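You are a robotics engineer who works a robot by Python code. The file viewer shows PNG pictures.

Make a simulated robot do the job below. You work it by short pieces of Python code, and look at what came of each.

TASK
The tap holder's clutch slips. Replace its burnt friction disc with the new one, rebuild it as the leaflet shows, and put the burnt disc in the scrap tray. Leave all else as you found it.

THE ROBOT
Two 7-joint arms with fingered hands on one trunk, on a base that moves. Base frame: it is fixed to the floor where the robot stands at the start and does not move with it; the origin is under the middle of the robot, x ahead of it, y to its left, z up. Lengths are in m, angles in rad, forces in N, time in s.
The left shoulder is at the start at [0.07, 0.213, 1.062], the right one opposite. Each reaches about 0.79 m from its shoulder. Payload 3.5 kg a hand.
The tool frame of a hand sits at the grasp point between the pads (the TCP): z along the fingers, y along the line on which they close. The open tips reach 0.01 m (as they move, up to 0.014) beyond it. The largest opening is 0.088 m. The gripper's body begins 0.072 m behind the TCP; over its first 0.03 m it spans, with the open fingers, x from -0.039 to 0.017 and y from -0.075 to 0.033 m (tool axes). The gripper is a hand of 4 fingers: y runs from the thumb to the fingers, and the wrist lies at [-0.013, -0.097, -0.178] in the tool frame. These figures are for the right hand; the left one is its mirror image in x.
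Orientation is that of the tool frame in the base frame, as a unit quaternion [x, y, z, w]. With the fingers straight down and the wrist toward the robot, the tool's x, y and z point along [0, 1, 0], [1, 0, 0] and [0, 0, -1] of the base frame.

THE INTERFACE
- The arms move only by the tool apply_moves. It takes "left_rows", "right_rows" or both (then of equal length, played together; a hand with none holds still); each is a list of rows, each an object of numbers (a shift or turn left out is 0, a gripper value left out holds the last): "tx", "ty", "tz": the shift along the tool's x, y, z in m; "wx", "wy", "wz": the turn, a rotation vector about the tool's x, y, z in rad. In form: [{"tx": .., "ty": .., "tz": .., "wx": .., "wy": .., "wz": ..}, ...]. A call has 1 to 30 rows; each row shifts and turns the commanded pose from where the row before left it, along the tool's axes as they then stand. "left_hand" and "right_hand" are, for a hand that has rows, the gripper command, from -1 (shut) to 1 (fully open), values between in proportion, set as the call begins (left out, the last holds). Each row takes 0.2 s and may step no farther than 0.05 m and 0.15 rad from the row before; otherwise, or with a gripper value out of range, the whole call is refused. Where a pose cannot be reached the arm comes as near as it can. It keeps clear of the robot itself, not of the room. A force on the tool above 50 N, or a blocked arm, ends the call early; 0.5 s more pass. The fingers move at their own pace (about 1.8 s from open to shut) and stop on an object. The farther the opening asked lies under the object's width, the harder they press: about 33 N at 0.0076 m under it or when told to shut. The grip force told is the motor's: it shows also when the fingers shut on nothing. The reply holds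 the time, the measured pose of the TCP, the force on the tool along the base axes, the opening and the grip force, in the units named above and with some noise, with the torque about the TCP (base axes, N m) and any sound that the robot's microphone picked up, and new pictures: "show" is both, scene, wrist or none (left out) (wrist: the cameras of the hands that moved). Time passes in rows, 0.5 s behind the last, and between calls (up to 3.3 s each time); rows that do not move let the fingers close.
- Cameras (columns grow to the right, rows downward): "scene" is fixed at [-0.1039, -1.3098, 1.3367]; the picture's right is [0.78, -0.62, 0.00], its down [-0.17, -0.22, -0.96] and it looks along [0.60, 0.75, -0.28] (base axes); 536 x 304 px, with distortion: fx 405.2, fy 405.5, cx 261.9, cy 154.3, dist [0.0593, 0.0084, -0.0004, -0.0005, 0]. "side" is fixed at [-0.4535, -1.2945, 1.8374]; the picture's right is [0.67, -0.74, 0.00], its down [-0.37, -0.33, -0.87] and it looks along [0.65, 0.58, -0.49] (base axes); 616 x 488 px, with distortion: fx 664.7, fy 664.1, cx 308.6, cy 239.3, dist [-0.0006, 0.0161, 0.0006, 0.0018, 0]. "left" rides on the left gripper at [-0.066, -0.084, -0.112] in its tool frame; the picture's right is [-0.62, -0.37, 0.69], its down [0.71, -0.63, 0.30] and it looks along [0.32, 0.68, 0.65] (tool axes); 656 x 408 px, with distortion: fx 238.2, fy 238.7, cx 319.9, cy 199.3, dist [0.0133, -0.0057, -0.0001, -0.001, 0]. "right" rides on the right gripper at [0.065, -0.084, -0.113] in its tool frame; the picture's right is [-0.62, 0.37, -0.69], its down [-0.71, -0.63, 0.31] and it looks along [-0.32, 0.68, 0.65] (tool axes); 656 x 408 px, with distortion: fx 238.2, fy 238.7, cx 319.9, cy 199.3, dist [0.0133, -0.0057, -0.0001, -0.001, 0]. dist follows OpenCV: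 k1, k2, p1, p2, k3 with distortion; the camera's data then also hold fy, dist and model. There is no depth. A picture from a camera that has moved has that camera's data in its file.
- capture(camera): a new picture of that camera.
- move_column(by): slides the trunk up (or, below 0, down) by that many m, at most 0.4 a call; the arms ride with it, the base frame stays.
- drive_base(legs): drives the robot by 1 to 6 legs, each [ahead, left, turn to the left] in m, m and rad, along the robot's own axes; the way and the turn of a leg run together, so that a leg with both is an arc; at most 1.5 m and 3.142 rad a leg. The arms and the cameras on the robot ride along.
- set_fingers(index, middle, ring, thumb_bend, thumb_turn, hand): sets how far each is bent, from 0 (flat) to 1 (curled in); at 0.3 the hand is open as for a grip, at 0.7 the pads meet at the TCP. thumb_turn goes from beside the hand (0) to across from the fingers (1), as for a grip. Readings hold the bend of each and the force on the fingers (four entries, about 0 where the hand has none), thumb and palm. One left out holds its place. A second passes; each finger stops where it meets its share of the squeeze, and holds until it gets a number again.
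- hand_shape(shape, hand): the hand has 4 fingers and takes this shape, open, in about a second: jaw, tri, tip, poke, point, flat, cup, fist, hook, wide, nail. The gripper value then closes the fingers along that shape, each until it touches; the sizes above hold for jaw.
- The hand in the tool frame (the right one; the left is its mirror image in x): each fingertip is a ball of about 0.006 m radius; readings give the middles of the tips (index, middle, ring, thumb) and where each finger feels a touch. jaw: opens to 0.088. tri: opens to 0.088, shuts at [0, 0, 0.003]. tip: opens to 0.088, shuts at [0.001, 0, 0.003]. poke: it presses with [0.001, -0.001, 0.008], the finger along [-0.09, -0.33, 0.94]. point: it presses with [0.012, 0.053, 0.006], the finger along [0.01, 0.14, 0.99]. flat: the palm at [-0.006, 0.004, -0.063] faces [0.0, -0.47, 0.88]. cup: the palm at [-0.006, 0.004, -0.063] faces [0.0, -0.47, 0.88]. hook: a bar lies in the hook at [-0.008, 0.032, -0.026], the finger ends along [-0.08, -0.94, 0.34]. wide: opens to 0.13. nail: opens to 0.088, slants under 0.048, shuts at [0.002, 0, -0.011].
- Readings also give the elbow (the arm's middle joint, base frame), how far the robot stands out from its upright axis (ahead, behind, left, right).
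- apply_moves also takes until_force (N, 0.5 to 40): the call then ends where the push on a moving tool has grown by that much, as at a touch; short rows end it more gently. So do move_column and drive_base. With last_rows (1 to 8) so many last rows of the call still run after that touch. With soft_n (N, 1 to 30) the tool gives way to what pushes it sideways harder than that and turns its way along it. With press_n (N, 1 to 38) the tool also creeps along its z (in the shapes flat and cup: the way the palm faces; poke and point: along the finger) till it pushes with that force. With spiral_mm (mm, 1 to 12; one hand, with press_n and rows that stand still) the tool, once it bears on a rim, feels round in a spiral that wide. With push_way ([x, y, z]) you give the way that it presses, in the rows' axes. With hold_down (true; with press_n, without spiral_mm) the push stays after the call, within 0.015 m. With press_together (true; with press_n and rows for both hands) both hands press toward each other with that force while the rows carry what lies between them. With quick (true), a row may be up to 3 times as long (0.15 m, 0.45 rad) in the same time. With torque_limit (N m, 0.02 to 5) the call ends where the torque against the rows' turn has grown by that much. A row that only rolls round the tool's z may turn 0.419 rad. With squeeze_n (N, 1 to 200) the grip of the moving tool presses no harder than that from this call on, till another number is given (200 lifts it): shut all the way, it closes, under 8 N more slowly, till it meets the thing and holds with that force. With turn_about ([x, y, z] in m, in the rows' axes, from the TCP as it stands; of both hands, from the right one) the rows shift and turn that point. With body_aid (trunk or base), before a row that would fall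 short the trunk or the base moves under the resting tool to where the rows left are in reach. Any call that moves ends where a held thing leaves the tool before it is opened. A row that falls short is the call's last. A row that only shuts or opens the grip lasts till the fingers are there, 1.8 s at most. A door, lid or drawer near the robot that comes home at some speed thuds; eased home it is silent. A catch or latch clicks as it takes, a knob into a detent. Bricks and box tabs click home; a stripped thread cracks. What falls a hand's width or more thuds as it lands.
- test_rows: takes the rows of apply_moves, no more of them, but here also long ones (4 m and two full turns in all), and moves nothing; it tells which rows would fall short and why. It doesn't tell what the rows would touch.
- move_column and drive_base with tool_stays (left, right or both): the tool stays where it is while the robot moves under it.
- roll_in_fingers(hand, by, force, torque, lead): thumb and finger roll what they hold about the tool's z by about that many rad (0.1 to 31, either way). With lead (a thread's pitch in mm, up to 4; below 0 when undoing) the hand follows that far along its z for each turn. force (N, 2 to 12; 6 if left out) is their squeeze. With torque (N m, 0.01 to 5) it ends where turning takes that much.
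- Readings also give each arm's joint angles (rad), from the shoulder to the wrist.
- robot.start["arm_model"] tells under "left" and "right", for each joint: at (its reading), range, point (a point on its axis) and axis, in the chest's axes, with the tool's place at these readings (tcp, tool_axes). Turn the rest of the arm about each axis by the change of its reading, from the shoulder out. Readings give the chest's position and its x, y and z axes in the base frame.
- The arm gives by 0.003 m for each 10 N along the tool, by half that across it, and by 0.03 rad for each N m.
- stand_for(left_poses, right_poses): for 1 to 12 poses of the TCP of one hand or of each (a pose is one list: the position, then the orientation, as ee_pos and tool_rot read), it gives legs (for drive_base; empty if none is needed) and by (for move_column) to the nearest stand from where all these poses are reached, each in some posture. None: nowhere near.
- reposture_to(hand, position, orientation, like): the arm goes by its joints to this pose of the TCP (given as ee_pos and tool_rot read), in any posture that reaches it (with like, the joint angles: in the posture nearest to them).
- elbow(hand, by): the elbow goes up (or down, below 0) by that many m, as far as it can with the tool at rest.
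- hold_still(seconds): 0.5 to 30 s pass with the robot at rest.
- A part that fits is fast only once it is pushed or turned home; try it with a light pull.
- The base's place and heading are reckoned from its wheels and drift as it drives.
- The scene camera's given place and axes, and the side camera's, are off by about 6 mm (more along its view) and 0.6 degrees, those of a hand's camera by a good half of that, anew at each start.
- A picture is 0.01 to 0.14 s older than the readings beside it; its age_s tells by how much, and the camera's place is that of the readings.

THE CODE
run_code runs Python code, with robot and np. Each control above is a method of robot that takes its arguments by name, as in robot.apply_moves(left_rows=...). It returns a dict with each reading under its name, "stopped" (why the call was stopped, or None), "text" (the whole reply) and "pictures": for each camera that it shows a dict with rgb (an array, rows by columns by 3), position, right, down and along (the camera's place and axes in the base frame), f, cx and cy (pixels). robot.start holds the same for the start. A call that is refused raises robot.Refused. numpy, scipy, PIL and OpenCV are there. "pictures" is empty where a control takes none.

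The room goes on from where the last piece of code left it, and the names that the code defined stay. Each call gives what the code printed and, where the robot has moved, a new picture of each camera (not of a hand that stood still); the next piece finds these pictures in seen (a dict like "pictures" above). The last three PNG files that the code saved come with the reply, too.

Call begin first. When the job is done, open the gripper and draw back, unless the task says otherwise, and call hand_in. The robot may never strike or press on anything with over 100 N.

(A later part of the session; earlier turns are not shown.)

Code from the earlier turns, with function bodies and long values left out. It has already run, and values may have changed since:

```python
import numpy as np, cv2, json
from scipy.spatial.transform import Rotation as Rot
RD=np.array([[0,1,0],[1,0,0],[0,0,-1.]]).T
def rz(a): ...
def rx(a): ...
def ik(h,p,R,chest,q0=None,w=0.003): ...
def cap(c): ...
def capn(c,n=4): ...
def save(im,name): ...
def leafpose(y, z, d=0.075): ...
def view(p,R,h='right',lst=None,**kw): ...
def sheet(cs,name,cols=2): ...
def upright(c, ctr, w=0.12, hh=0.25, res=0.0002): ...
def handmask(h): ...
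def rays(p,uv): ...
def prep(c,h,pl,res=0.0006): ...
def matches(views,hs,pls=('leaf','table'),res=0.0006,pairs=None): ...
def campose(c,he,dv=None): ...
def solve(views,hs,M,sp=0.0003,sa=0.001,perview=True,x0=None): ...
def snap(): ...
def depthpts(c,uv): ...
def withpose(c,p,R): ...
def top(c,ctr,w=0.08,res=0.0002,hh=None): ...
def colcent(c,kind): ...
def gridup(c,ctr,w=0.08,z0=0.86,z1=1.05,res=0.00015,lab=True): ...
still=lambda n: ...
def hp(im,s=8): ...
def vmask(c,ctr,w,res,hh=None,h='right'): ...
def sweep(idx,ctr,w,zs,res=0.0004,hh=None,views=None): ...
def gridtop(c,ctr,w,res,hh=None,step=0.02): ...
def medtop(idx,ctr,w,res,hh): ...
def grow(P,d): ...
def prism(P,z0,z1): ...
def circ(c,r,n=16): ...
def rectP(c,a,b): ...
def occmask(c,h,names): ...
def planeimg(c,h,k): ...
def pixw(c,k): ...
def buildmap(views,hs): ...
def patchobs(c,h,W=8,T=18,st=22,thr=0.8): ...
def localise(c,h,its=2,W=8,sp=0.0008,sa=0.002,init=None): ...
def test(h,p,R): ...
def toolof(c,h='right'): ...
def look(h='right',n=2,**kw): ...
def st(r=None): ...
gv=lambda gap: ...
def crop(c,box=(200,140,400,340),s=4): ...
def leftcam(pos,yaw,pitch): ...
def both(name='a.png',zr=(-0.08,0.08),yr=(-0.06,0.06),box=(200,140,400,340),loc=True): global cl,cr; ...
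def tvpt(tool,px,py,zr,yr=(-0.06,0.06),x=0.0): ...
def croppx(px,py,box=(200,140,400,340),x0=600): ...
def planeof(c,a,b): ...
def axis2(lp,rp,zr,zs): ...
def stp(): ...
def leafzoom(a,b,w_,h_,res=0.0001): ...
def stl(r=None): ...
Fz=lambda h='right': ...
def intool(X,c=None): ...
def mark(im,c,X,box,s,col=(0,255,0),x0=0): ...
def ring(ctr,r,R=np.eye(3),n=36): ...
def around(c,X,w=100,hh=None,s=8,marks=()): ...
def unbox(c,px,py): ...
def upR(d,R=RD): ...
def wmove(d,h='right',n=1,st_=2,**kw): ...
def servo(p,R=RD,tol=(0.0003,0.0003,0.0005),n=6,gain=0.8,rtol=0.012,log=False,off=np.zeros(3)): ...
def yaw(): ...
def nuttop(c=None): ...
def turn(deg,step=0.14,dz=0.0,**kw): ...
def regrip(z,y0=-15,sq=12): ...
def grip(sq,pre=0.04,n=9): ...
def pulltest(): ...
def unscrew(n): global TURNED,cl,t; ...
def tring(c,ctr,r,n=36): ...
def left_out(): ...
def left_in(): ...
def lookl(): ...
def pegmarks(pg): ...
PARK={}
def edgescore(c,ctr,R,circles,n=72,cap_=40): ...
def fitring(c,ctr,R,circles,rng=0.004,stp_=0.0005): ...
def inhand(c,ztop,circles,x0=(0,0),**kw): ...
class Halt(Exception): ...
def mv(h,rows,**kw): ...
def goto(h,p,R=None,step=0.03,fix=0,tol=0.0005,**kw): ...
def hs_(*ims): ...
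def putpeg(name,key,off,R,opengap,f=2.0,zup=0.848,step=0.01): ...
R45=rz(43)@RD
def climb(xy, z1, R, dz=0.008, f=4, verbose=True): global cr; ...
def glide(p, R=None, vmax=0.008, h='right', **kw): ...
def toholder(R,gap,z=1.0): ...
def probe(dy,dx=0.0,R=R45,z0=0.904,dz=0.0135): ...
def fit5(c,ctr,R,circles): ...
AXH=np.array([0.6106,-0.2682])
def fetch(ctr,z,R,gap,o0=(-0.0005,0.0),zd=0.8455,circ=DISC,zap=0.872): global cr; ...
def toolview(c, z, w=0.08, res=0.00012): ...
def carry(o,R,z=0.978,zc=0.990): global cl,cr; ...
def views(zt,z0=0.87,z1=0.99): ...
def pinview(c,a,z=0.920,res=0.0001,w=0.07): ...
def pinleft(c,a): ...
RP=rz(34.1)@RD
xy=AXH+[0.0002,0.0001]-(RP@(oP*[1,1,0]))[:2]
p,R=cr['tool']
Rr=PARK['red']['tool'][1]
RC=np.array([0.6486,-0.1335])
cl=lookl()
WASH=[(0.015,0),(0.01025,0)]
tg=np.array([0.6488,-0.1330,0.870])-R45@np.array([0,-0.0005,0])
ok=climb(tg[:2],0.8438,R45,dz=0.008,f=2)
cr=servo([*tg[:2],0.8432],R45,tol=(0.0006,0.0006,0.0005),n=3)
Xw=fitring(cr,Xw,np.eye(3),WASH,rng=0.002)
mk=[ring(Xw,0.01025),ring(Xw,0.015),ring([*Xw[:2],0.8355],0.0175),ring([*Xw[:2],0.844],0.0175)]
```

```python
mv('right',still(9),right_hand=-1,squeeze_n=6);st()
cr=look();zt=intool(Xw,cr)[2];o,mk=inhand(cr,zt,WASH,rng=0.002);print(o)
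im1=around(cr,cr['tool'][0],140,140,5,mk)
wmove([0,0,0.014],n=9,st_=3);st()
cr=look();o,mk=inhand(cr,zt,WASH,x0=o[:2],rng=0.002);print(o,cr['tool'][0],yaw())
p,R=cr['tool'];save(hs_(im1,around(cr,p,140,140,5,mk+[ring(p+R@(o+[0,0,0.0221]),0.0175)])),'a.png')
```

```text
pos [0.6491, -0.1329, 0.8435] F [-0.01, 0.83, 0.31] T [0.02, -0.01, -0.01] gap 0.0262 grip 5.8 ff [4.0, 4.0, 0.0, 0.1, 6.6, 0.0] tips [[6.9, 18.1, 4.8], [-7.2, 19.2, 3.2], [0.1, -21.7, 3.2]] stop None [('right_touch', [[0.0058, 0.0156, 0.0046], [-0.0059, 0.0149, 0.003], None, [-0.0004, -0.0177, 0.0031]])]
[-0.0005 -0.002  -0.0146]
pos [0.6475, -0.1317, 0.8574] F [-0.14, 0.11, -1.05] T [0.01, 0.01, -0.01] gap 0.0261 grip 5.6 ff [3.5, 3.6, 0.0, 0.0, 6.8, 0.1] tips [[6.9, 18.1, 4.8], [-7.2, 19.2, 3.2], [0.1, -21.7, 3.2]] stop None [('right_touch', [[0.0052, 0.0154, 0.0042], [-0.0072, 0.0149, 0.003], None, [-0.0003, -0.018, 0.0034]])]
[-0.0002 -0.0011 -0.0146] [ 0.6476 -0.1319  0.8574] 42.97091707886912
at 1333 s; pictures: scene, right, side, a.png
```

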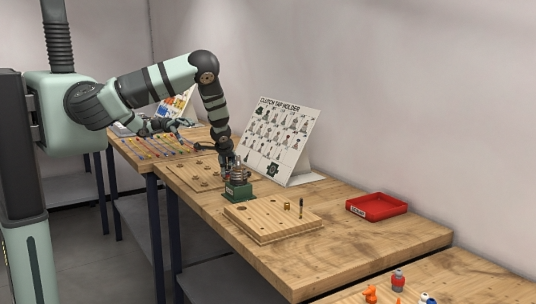

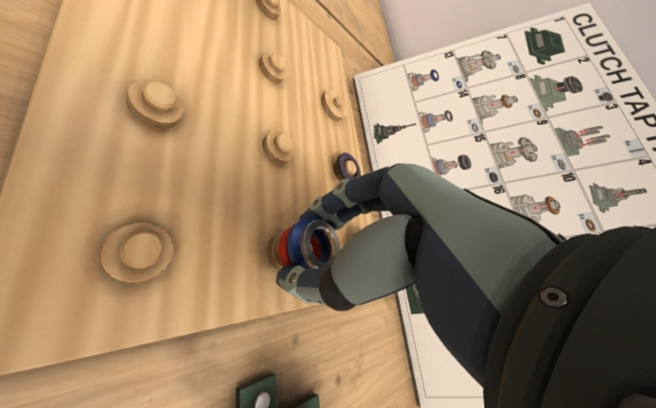

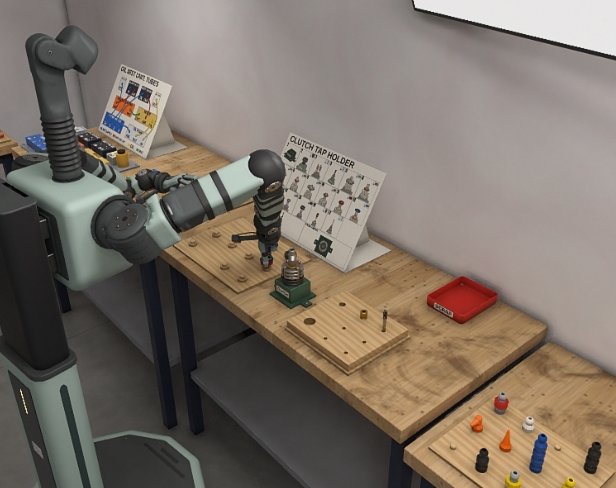

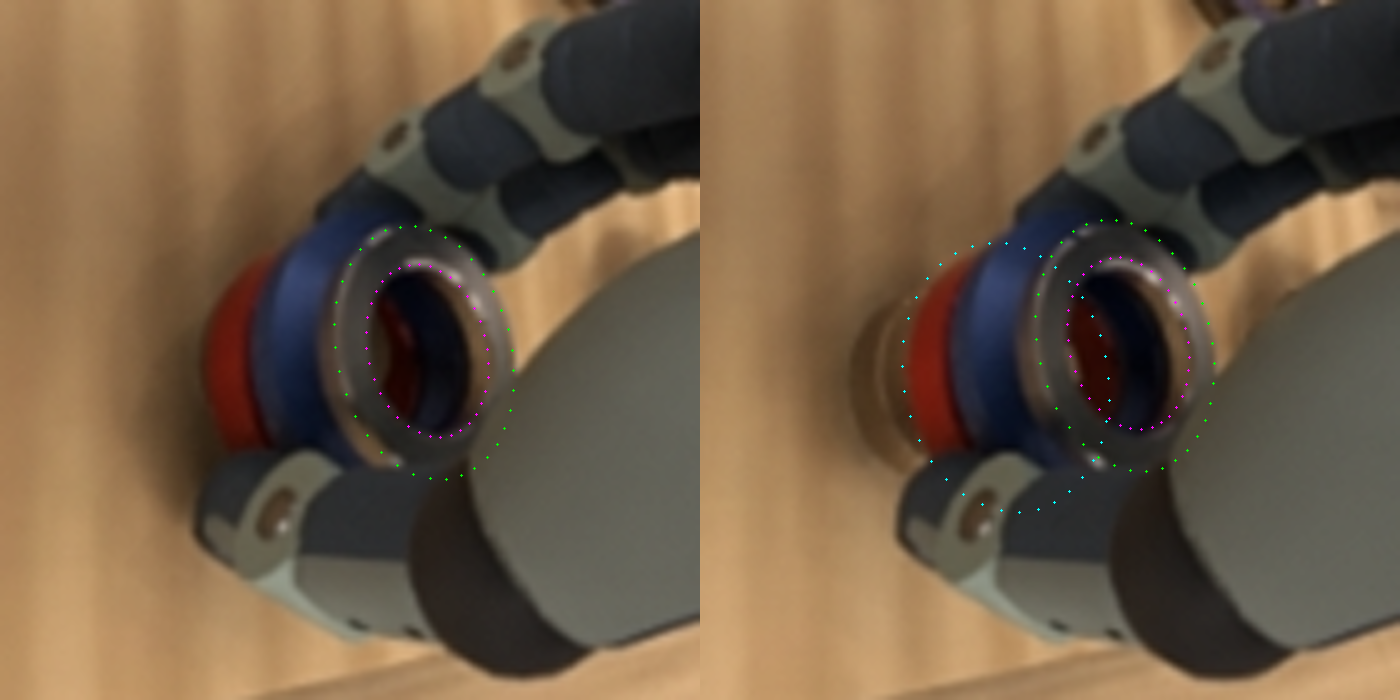

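```python
oR=np.array([-0.0003,-0.0014,-0.0146]);RP=rz(38)@RD
carry(oR,RP,z=0.979);st()
o,mk=inhand(cr,oR[2],WASH,x0=oR[:2],rng=0.002);print(o,cr['tool'][0]+cr['tool'][1]@o)
save(hs_(around(cr,cr['tool'][0],140,140,5,mk),gridup(cl,AXH,0.07,0.93,1.01,0.0001)),'a.png')
```

```text
servo 5 err mm [-0.58 -0.18  1.01] mrad [-4.  4. -2.] sd 0.21
pos [0.6113, -0.2671, 0.9793] F [0.4, 0.03, -1.18] T [0.03, -0.01, 0.01] gap 0.0261 grip 5.7 ff [2.3, 3.7, 0.0, 0.1, 6.4, 0.0] tips [[8.1, 17.5, 4.0], [-7.9, 19.3, 2.8], [0.0, -23.6, 2.5]] stop None [('right_touch', [[0.0067, 0.0146, 0.0029], [-0.0067, 0.0155, 0.0034], None, [-0.0019, -0.0186, 0.0028]])]
[-0.0016 -0.0028 -0.0146] [ 0.6109 -0.2699  0.9926]
at 1351 s; pictures: scene, right, left, side, a.png
```

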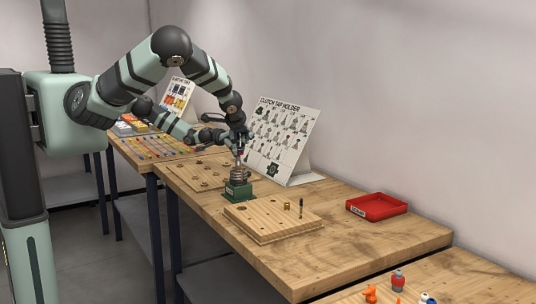

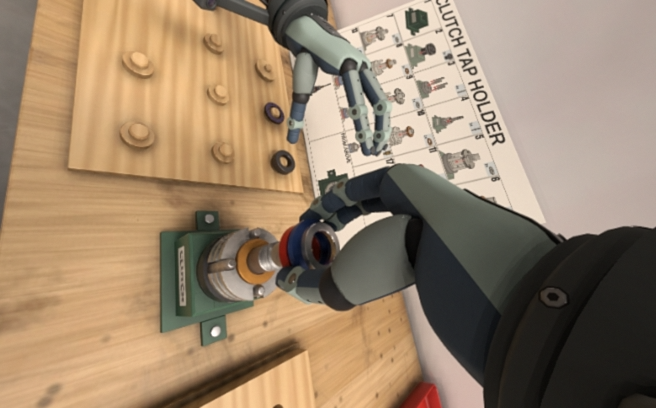

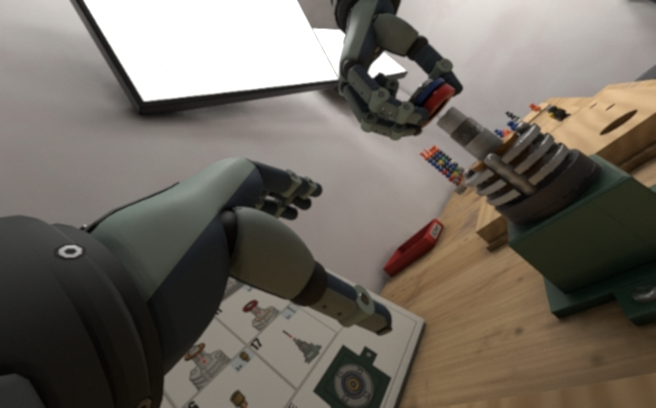

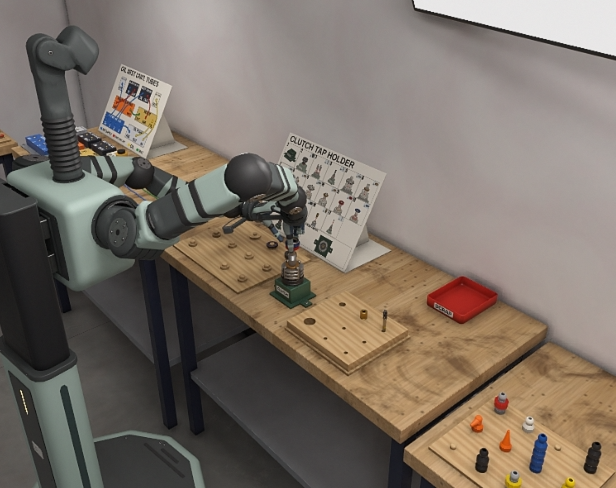

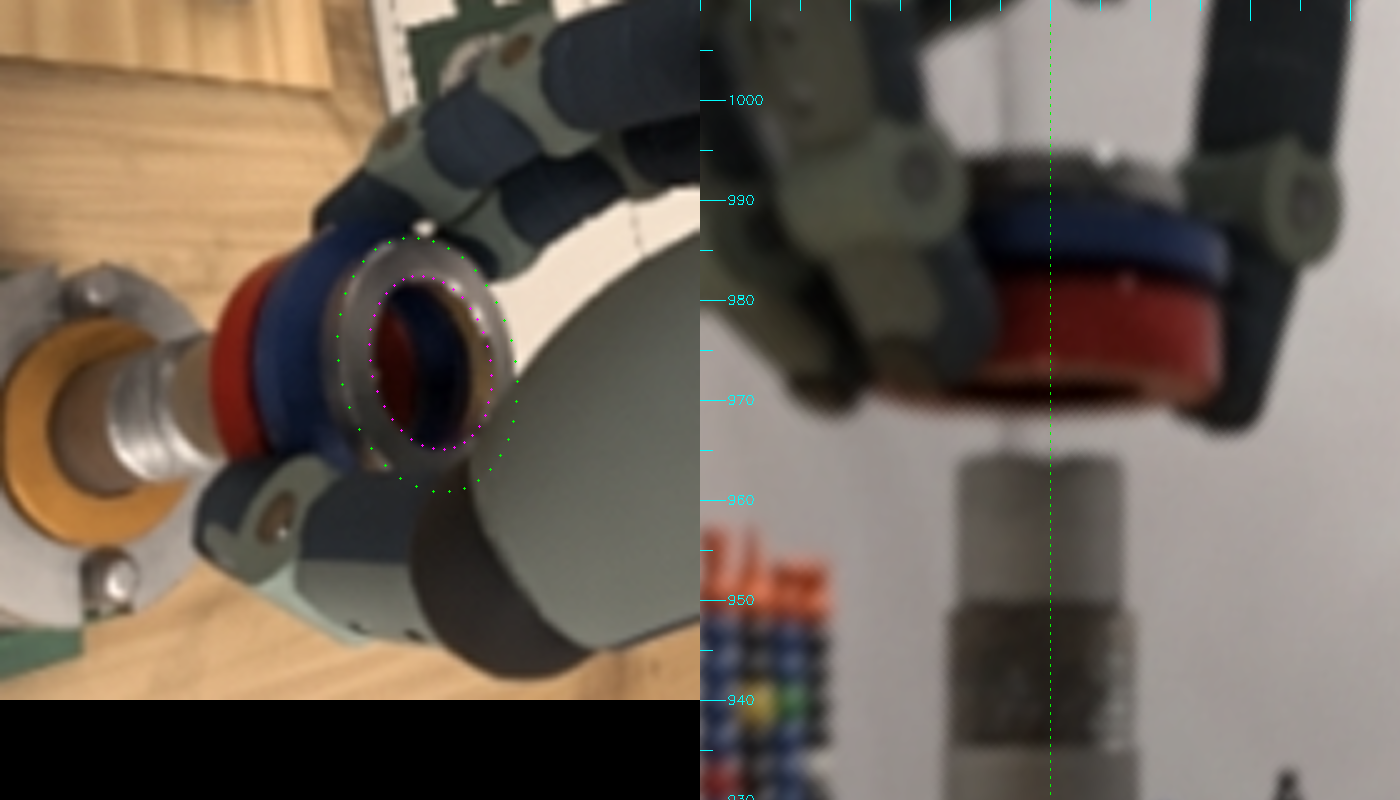

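```python
p,R=cr['tool'];print(p)
oRed=np.array([-0.0007,-0.0013,0.0035])
d=R@(np.array([-0.0013,-0.0022,-0.0146])-oRed);d/=np.linalg.norm(d);print(d)
ax=np.cross(d,[0,0,1.]);RP2=Rot.from_rotvec(ax/np.linalg.norm(ax)*np.arcsin(np.linalg.norm(ax))).as_matrix()@R
AXS=np.array([0.6114,-0.2680])
tg=np.array([*AXS,0.9745])-RP2@oRed
glide(tg,RP2,vmax=0.002)
cr=servo(tg,RP2,tol=(0.0004,0.0004,0.001),n=3,off=oRed);cl=lookl();st()
o,mk=inhand(cr,oR[2],WASH,x0=[-0.0016,-0.0028],rng=0.002);p,R=cr['tool'];print(o,p+R@o,p+R@oRed)
mk+=[ring(p+R@(oRed+[0,0,0.004]),0.0175),ring([*AXS,0.950],0.00925)]
save(hs_(around(cr,cr['tool'][0],140,140,5,mk),gridup(cl,AXH,0.07,0.93,1.01,0.0001)),'a.png')
```

```text
[ 0.6121 -0.2669  0.978 ]
[-0.0181 -0.0512  0.9985]
servo 2 err mm [-0.23  0.08 -0.49] mrad [ 6. -3.  7.] sd 0.2
pos [0.6115, -0.2657, 0.9778] F [0.16, -0.42, -0.99] T [0.02, 0.0, -0.01] gap 0.0269 grip 6.2 ff [3.1, 3.8, 0.0, 0.0, 6.6, 0.0] tips [[8.4, 18.2, 2.5], [-7.0, 20.1, 2.9], [0.0, -22.8, 3.1]] stop None [('right_touch', [[0.006, 0.0147, 0.0032], [-0.0057, 0.0148, 0.0037], None, [-0.001, -0.0181, 0.0027]])]
[-0.0015 -0.0026 -0.0146] [ 0.6114 -0.2686  0.9931] [ 0.6116 -0.2681  0.975 ]
at 1353 s; pictures: scene, side, a.png
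```

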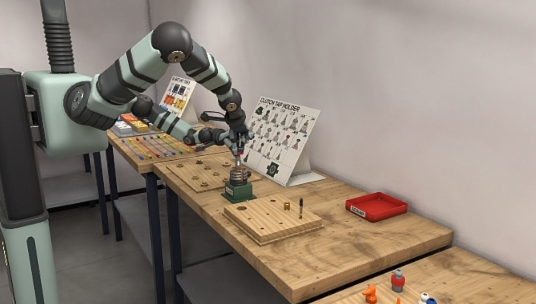

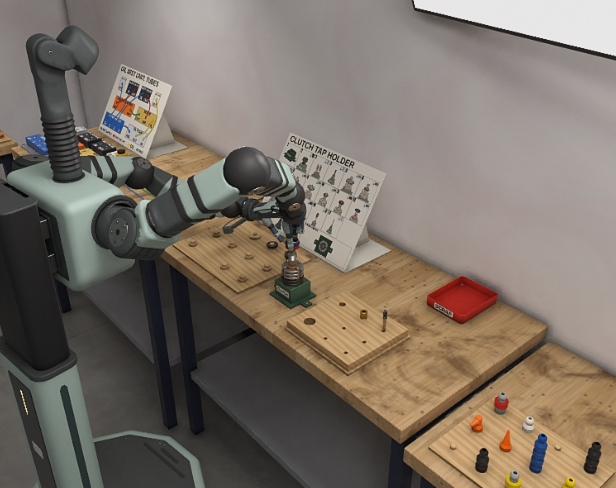

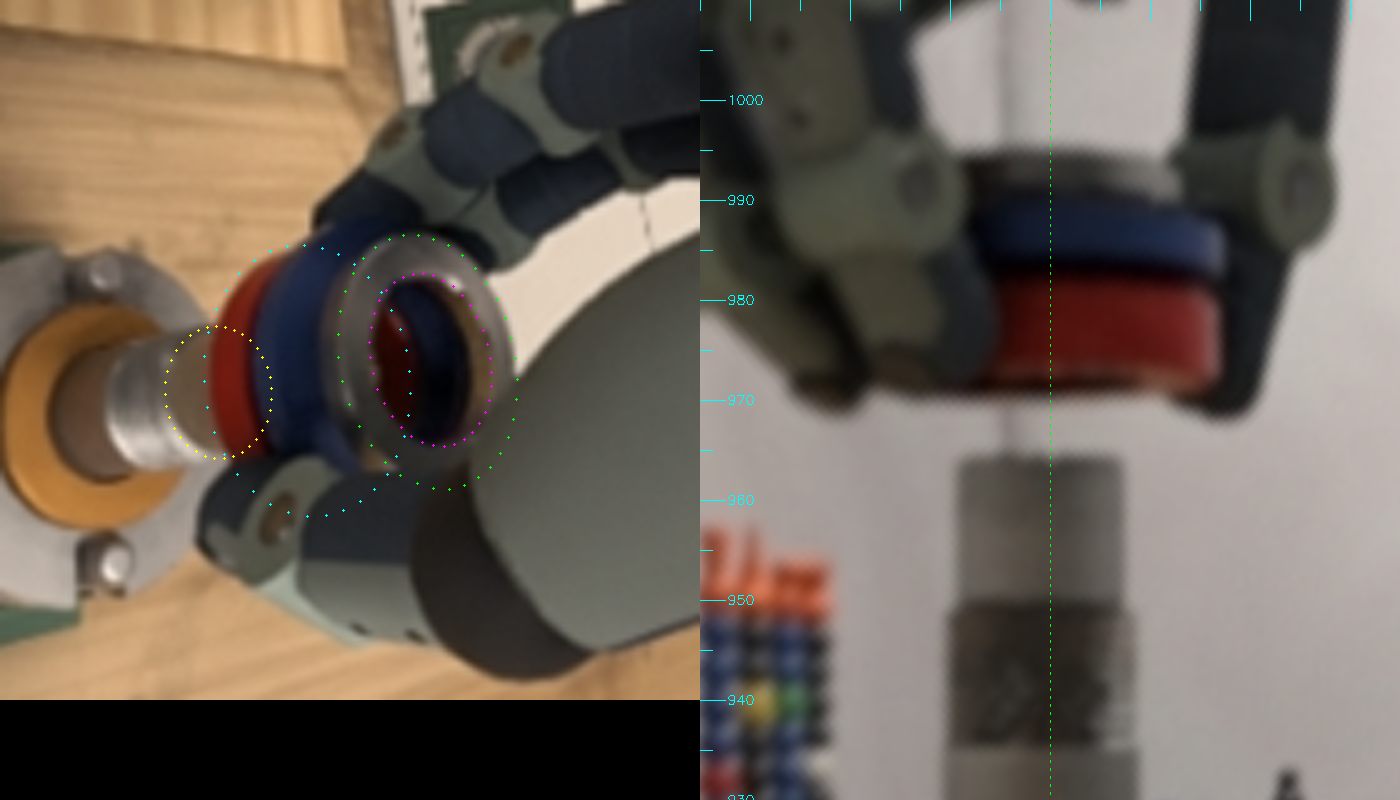

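```python
p,R=cr['tool'];B=p+R@(oRed+[0,0,0.004]);print(B,cl['position'])
ims=[]
for t in (0,-3,-6):
    Rr=rx(t)
    ims.append(around(cl,B+[0,0,0.006],70,70,7,[ring(B,0.0175,Rr,48),ring(B,0.01025,Rr,24),ring(B+Rr[:,2]*0.0085,0.0175,Rr,48)]))
save(hs_(*ims),'a.png')
```

```text
[ 0.6116 -0.2683  0.971 ] [ 0.61   -0.0433  0.9416]
at 1353 s; pictures: a.png
```

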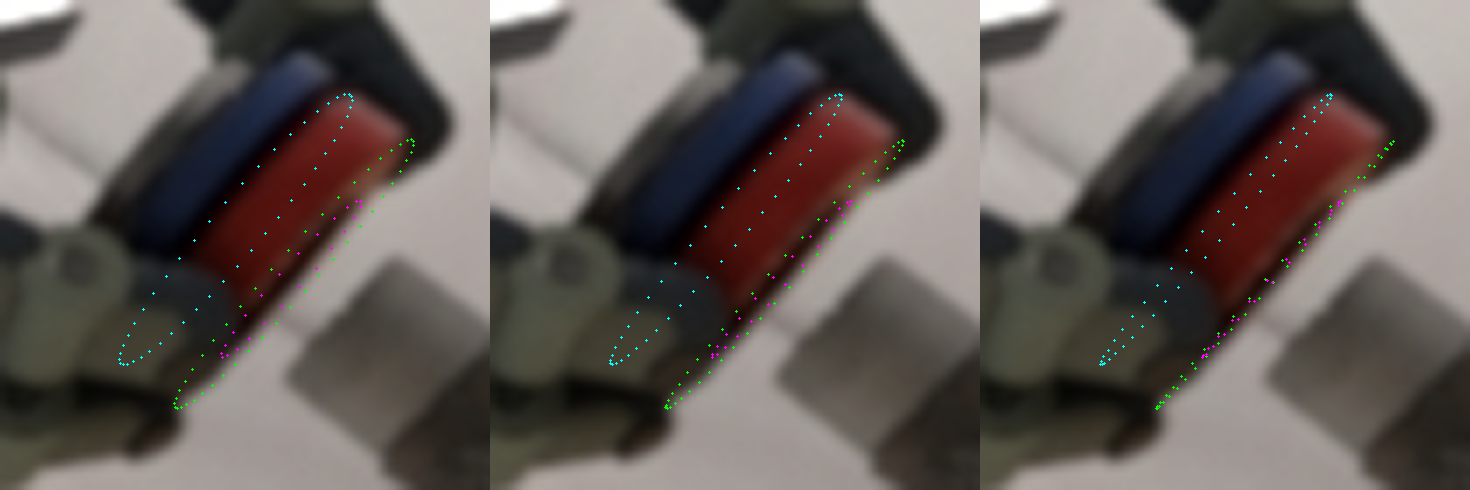

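```python
rv=Rot.from_matrix(RP2@RP.T).as_rotvec();RP3=Rot.from_rotvec(rv*0.33).as_matrix()@RP
tg=np.array([*AXS,0.973])+[0,0.0003,0]-RP3@oRed
glide(tg,RP3,vmax=0.002)
cr=servo(tg,RP3,tol=(0.0004,0.0004,0.001),n=3,off=oRed)
xy=tg[:2]
ok=climb(xy,0.9595,RP3,dz=0.006,f=2)
cl=lookl();st()
o,mk=inhand(cr,oR[2],WASH,x0=[-0.0016,-0.0028],rng=0.002);p,R=cr['tool'];print(o,p+R@o,p+R@oRed)
save(hs_(around(cr,cr['tool'][0],140,140,5,mk),gridup(cl,AXH,0.07,0.915,0.995,0.0001)),'a.png')
```

```text
servo 2 err mm [0.15 0.09 0.62] mrad [-5.  1. -0.] sd 0.2
   at [ 611.9 -266.4  975.8] F [-0.25, 0.16, -0.77] gap 0.0266
   at [ 614.  -266.9  971.1] F [0.16, -0.15, -1.37] gap 0.0265
   at [ 611.6 -266.3  964.4] F [0.34, 0.04, -0.76] gap 0.0265
   at [ 613.3 -266.2  959.1] F [-0.16, -0.31, -0.55] gap 0.0265
pos [0.614, -0.2656, 0.9594] F [-0.16, -0.31, -0.55] T [0.0, 0.02, -0.01] gap 0.0265 grip 5.8 ff [3.1, 3.5, 0.0, 0.0, 6.3, 0.1] tips [[8.4, 18.2, 2.5], [-6.7, 18.9, 2.5], [-0.2, -24.0, 3.1]] stop None [('right_touch', [[0.0052, 0.0132, 0.0028], [-0.0072, 0.0146, 0.0032], None, [0.0007, -0.018, 0.0029]])]
[-0.0015 -0.0027 -0.0146] [ 0.6123 -0.2686  0.9737] [ 0.6127 -0.2676  0.9556]
at 1361 s; pictures: scene, right, side, a.png
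```

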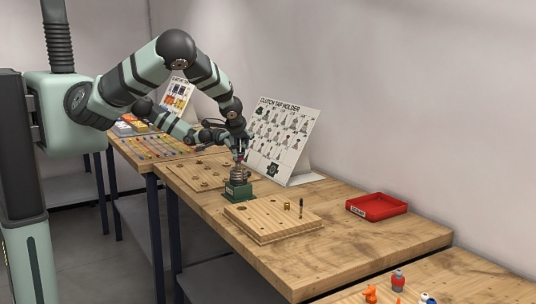

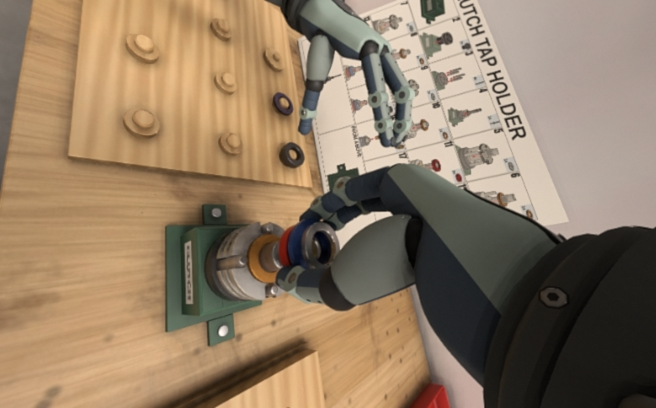

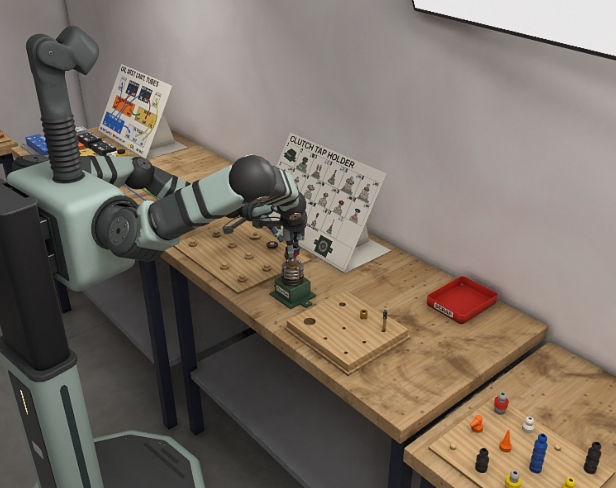

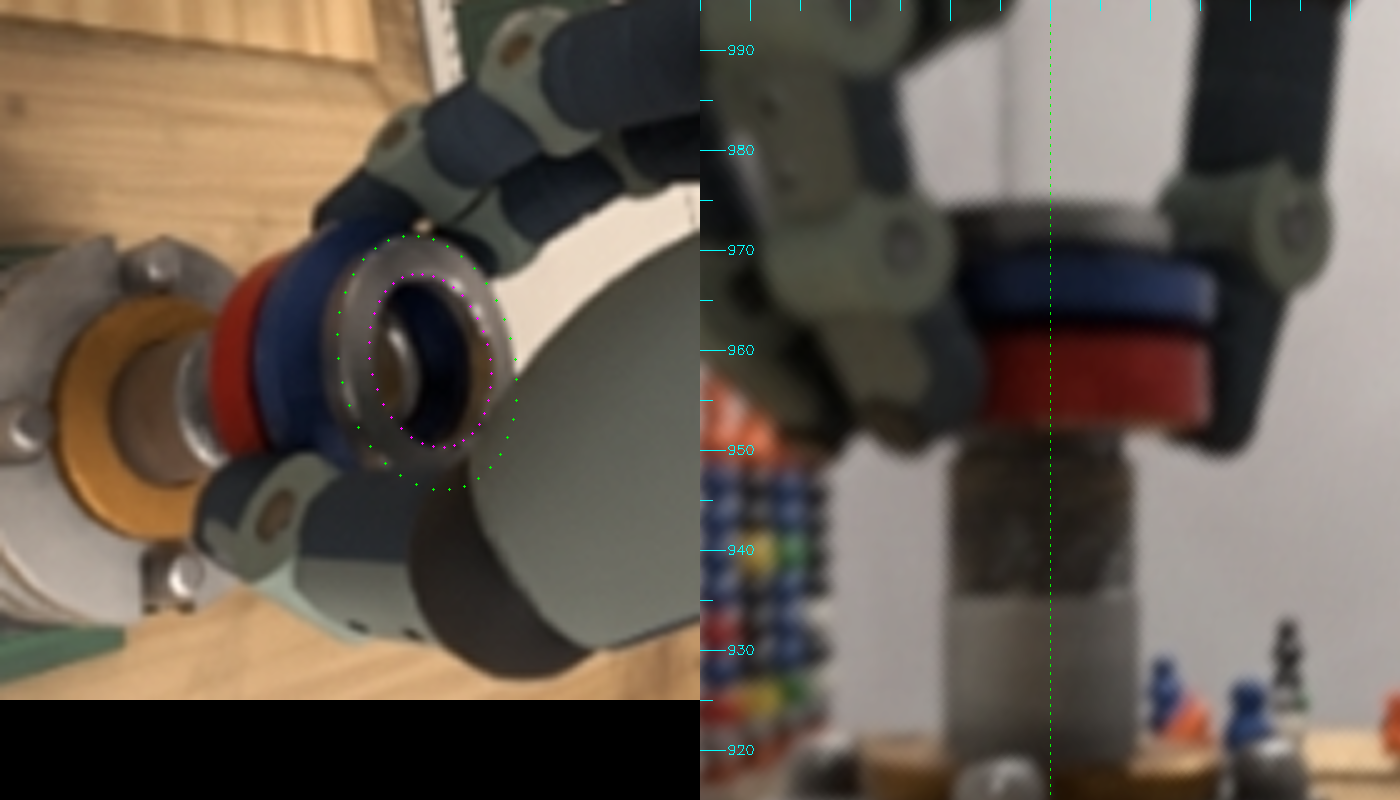

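```python
xy=xy+[0.0003,0]
ok=climb(xy,0.9450,RP3,dz=0.005,f=2.5)
cl=lookl();st()
o,mk=inhand(cr,oR[2],WASH,x0=[-0.0016,-0.0028],rng=0.002);p,R=cr['tool'];print(o,p+R@o,p+R@oRed)
save(hs_(around(cr,cr['tool'][0],140,140,5,mk),gridup(cl,AXH,0.07,0.905,0.985,0.0001)),'a.png')
```

```text
at [ 613.3 -266.2  959.1] F [-0.16, -0.31, -0.55] gap 0.0265
   at [ 611.9 -267.   954.8] F [-0.03, -0.01, -0.65] gap 0.0265
   at [ 611.2 -265.9  948.9] F [0.24, 0.33, -0.24] gap 0.0265
   at [ 611.9 -265.2  944.8] F [0.1, -0.12, -0.67] gap 0.0265
pos [0.6126, -0.2661, 0.9453] F [0.1, -0.12, -0.67] T [0.0, -0.02, -0.03] gap 0.0265 grip 5.9 ff [2.9, 3.6, 0.1, 0.0, 6.4, 0.0] tips [[8.4, 18.2, 2.5], [-6.7, 18.9, 2.5], [-0.2, -24.0, 3.1]] stop None [('right_touch', [[0.0061, 0.0134, 0.0029], [-0.0068, 0.0153, 0.0026], None, [-0.0008, -0.0177, 0.0028]])]
[-0.0016 -0.003  -0.0146] [ 0.6106 -0.2679  0.9595] [ 0.6112 -0.2666  0.9413]
at 1365 s; pictures: scene, right, side, a.png
```

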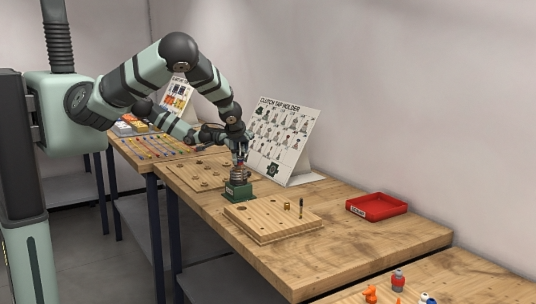

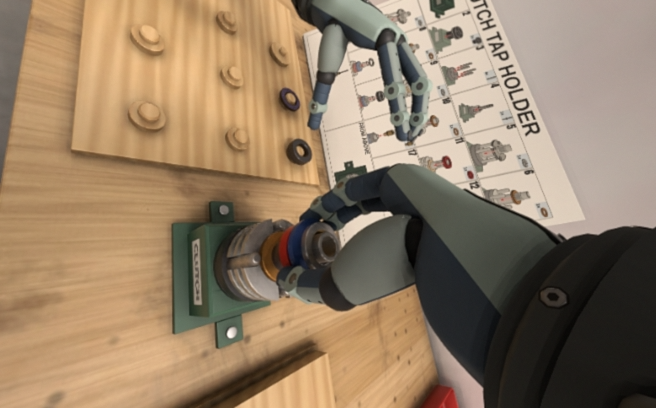

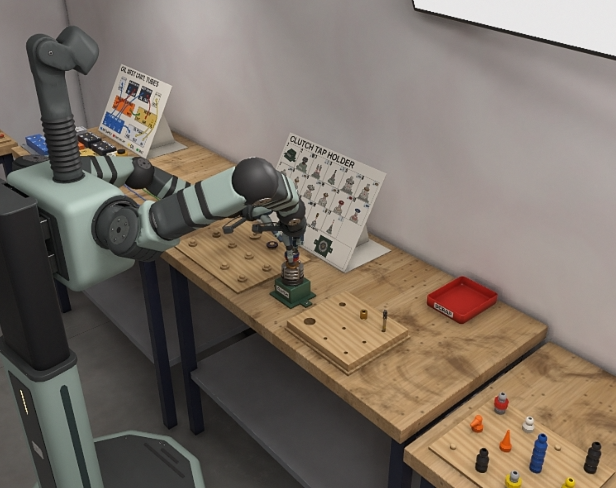

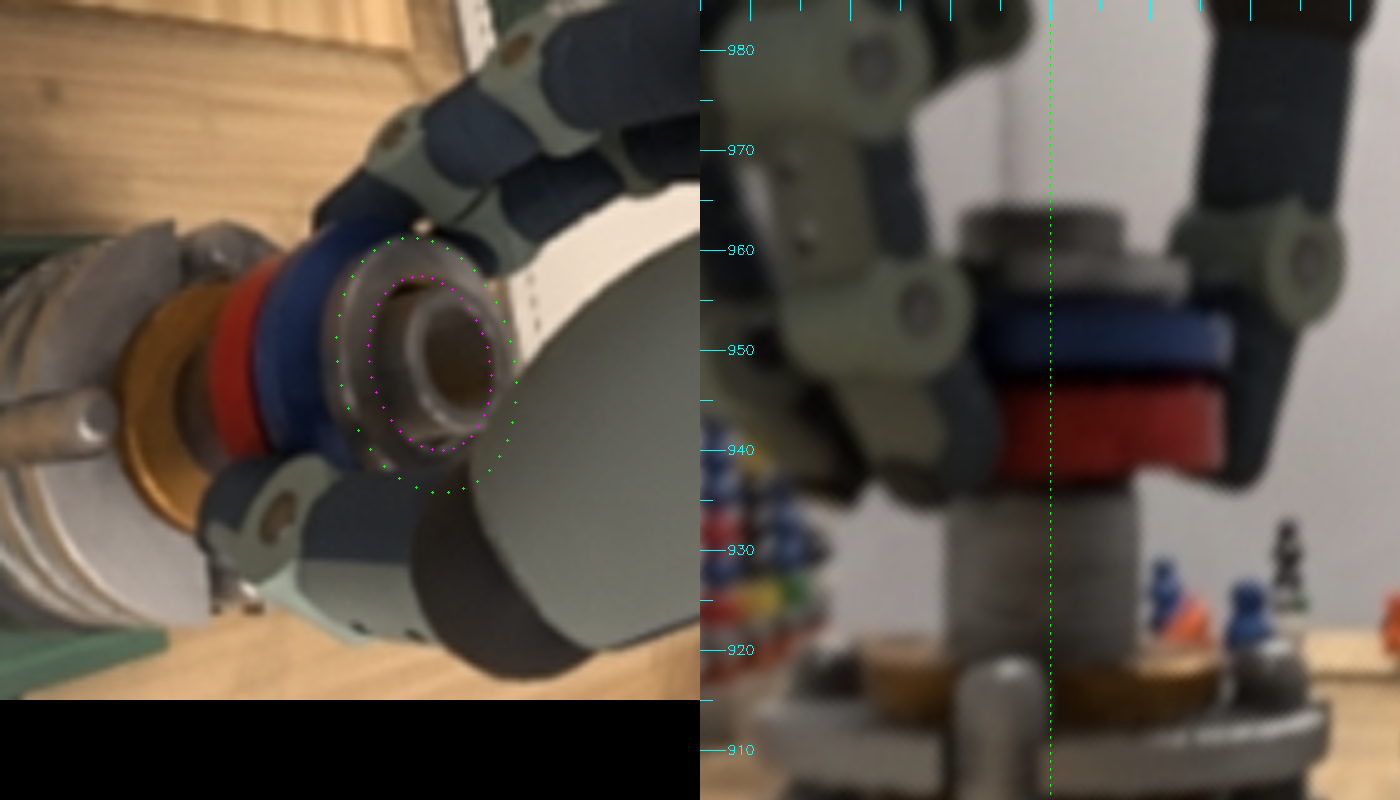

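```python
xy=np.array([0.6125,-0.2658])
wmove([0.0006,-0.0004,0],st_=2)
ok=climb(xy,0.9295,RP3,dz=0.005,f=2.5)
if ok:
    r=wmove([0,0,-0.005],n=8,st_=3,until_force=2);cr=look();print(cr['tool'][0])
cl=lookl();st()
save(hs_(around(cr,cr['tool'][0],140,140,5),gridup(cl,AXH,0.07,0.895,0.975,0.0001)),'a.png')
```

```text
at [ 612.7 -266.1  945.2] F [-0.69, 0.73, -0.92] gap 0.0265
   at [ 612.8 -266.1  940.9] F [-1.19, 0.61, -0.42] gap 0.0265
   at [ 613.  -266.3  935.5] F [-1.34, 1.05, -0.34] gap 0.0265
   at [ 611.6 -265.9  929.7] F [0.7, 0.17, -0.82] gap 0.0263
  (touch stop: stopped in row 8)
[ 0.6119 -0.2658  0.927 ]
pos [0.6111, -0.2663, 0.9266] F [0.7, -0.7, -0.2] T [-0.01, -0.02, -0.02] gap 0.0267 grip 5.7 ff [3.1, 3.9, 0.1, 0.0, 6.6, 0.0] tips [[8.4, 17.3, 2.8], [-6.7, 18.9, 2.5], [-0.3, -22.0, 2.9]] stop stopped in row 8 (right hand): the force on the tool changed by as much as was asked; the commanded pose now lies on the row's line, as far along as the tool got [('right_touch', [[0.0065, 0.0142, 0.0039], [-0.0073, 0.015, 0.0031], None, [-0.0008, -0.0181, 0.0024]])]
at 1372 s; pictures: scene, right, side, a.png
```

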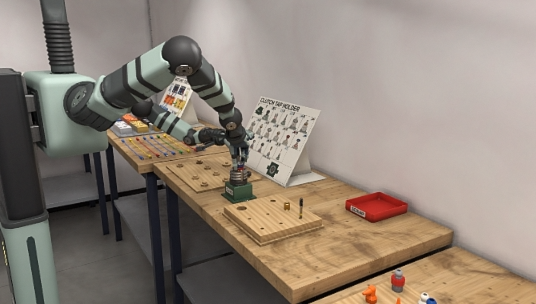

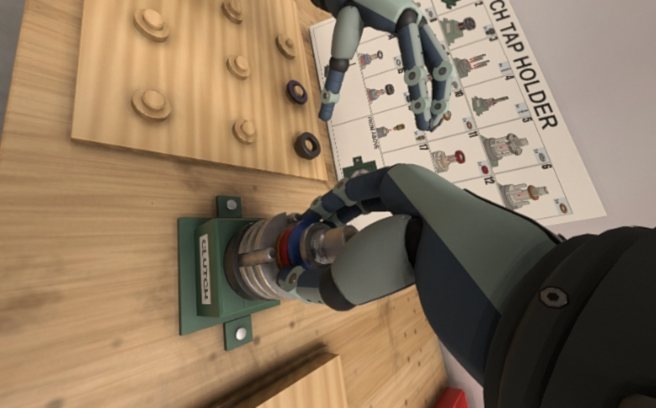

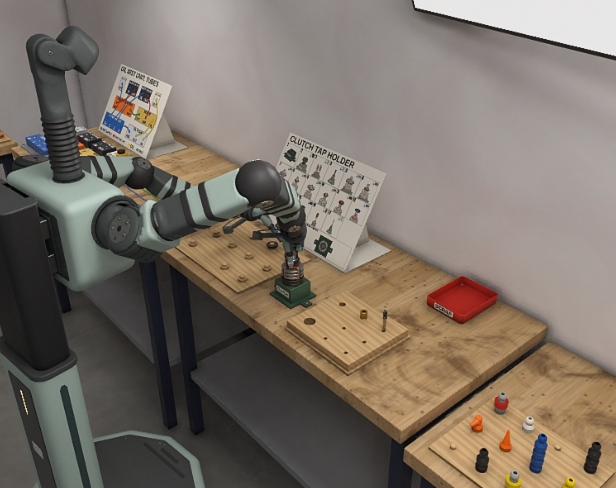

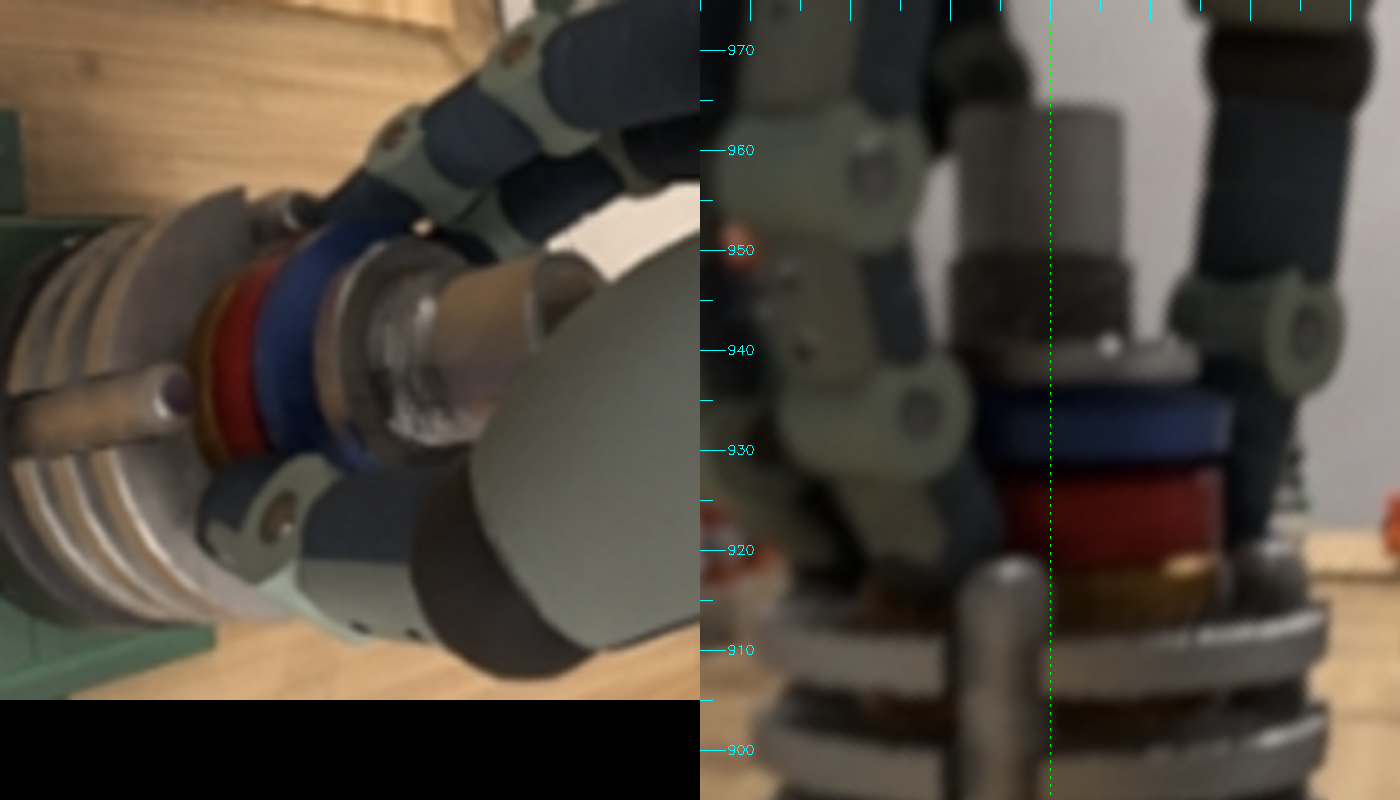

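```python
mv('right',still(6),right_hand=gv(0.05));st()
ok=climb(xy,0.95,RP3,dz=0.012,f=3)
goto('right',[*AXH,0.98],R45,step=0.012)
cr=look();cl=lookl()
save(hs_(around(cr,np.array([*AXH,0.93]),140,140,5),gridup(cl,AXH,0.08,0.875,0.97,0.00011)),'a.png')
```

```text
pos [0.611, -0.2662, 0.9266] F [0.09, -0.09, 0.23] T [0.02, 0.01, -0.01] gap 0.0511 grip 0.1 ff [0.0, 0.0, 0.0, 0.1, 0.1, 0.0] tips [[8.4, 31.7, 3.0], [-7.4, 30.0, 4.5], [-0.2, -32.3, 2.8]] stop None []
   at [ 611.6 -265.5  927. ] F [0.09, -0.09, 0.23] gap 0.0511
   at [ 612.3 -266.7  938.7] F [-0.06, 0.06, 0.07] gap 0.0511
   at [ 611.9 -266.5  949.9] F [0.29, 0.18, -0.14] gap 0.0511
at 1380 s; pictures: scene, right, side, a.png
```

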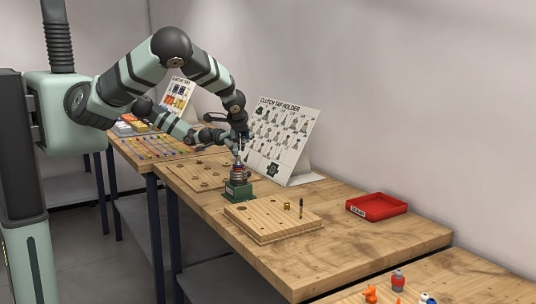

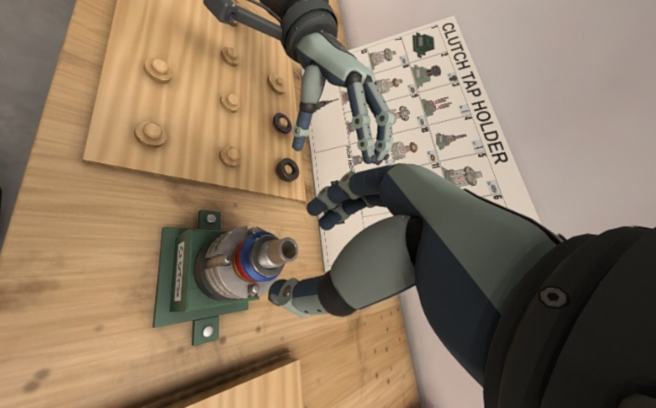

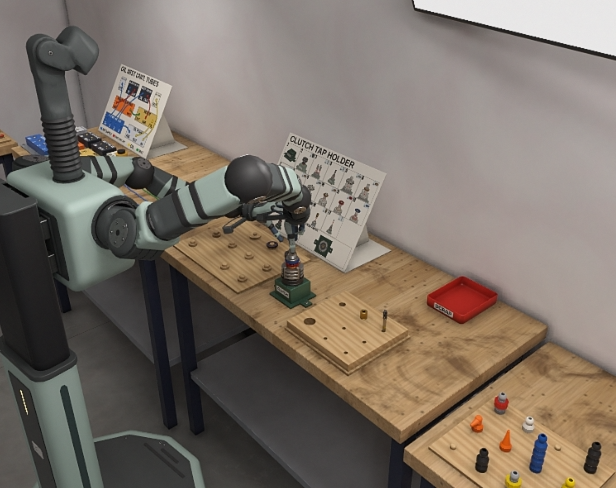

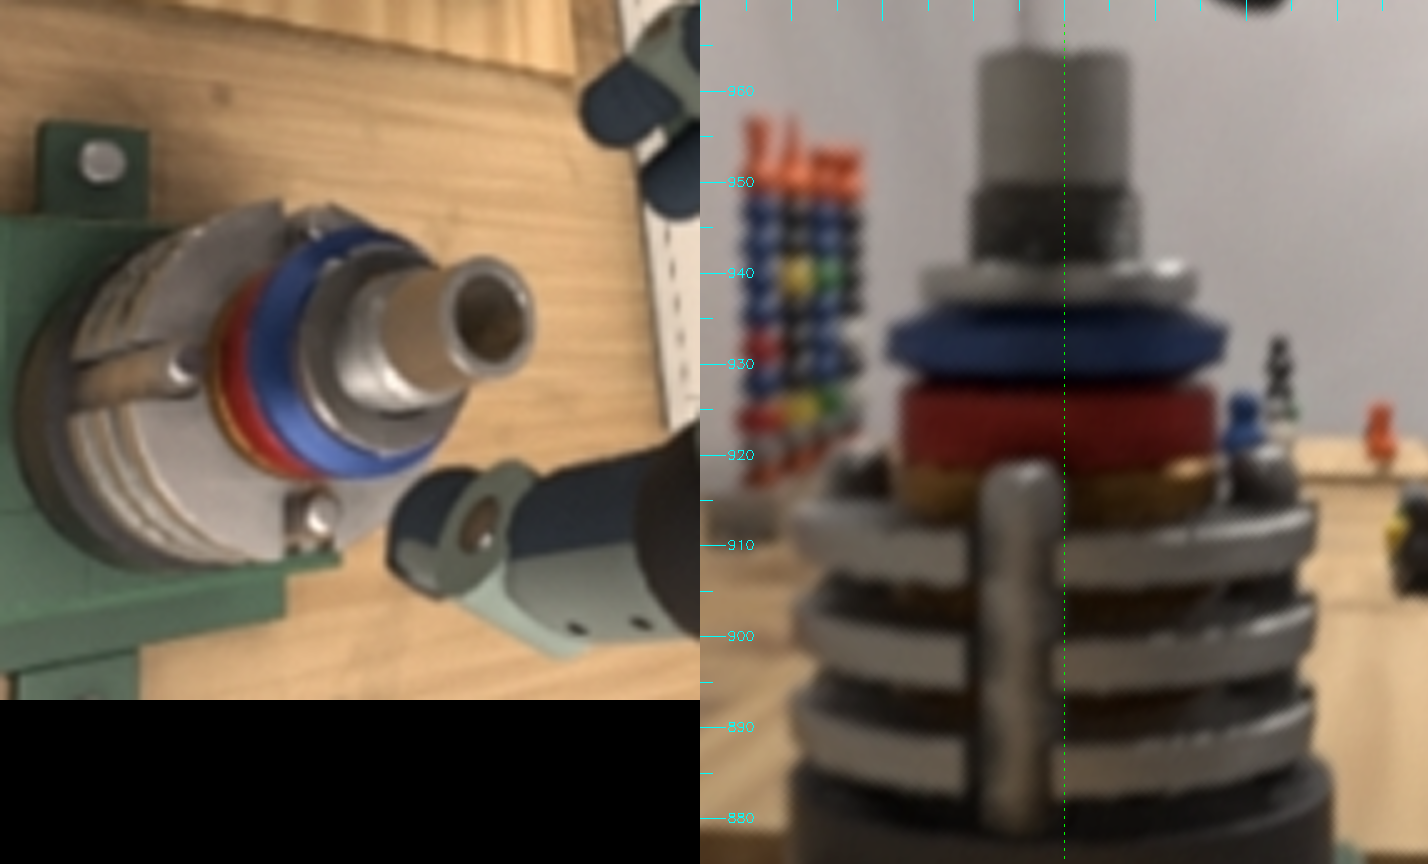

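```python
cs=fitring(cr,[0.6114,-0.268,0.964],np.eye(3),[(0.00825,0),(0.006,0)],rng=0.002);print('spindle top',cs)
goto('right',[*AXH,0.995],R45,step=0.012)
left_out()
Rr=PARK['nut']['tool'][1];print(np.degrees(np.arctan2(Rr[1,1],Rr[0,1])),PARK['nut']['tool'][0]+Rr@PARK['nut']['off'])
NC=np.array([0.733,-0.143])
goto('right',[*NC,0.995],R45,step=0.025,right_hand=gv(0.05))
goto('right',[*NC,0.878],R45,step=0.02)
cr=look();print(cr['tool'][0],cr['inf'])
save(gridtop(cr,[*NC,0.8478],0.05,0.00007,step=0.005),'a.png')
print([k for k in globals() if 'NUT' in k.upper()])
```

```text
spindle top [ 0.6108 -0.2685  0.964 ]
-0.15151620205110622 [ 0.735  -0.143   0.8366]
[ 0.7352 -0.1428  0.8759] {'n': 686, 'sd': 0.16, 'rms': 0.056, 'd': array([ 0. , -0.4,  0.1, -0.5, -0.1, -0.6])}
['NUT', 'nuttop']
at 1389 s; pictures: scene, right, left, side, a.png
```

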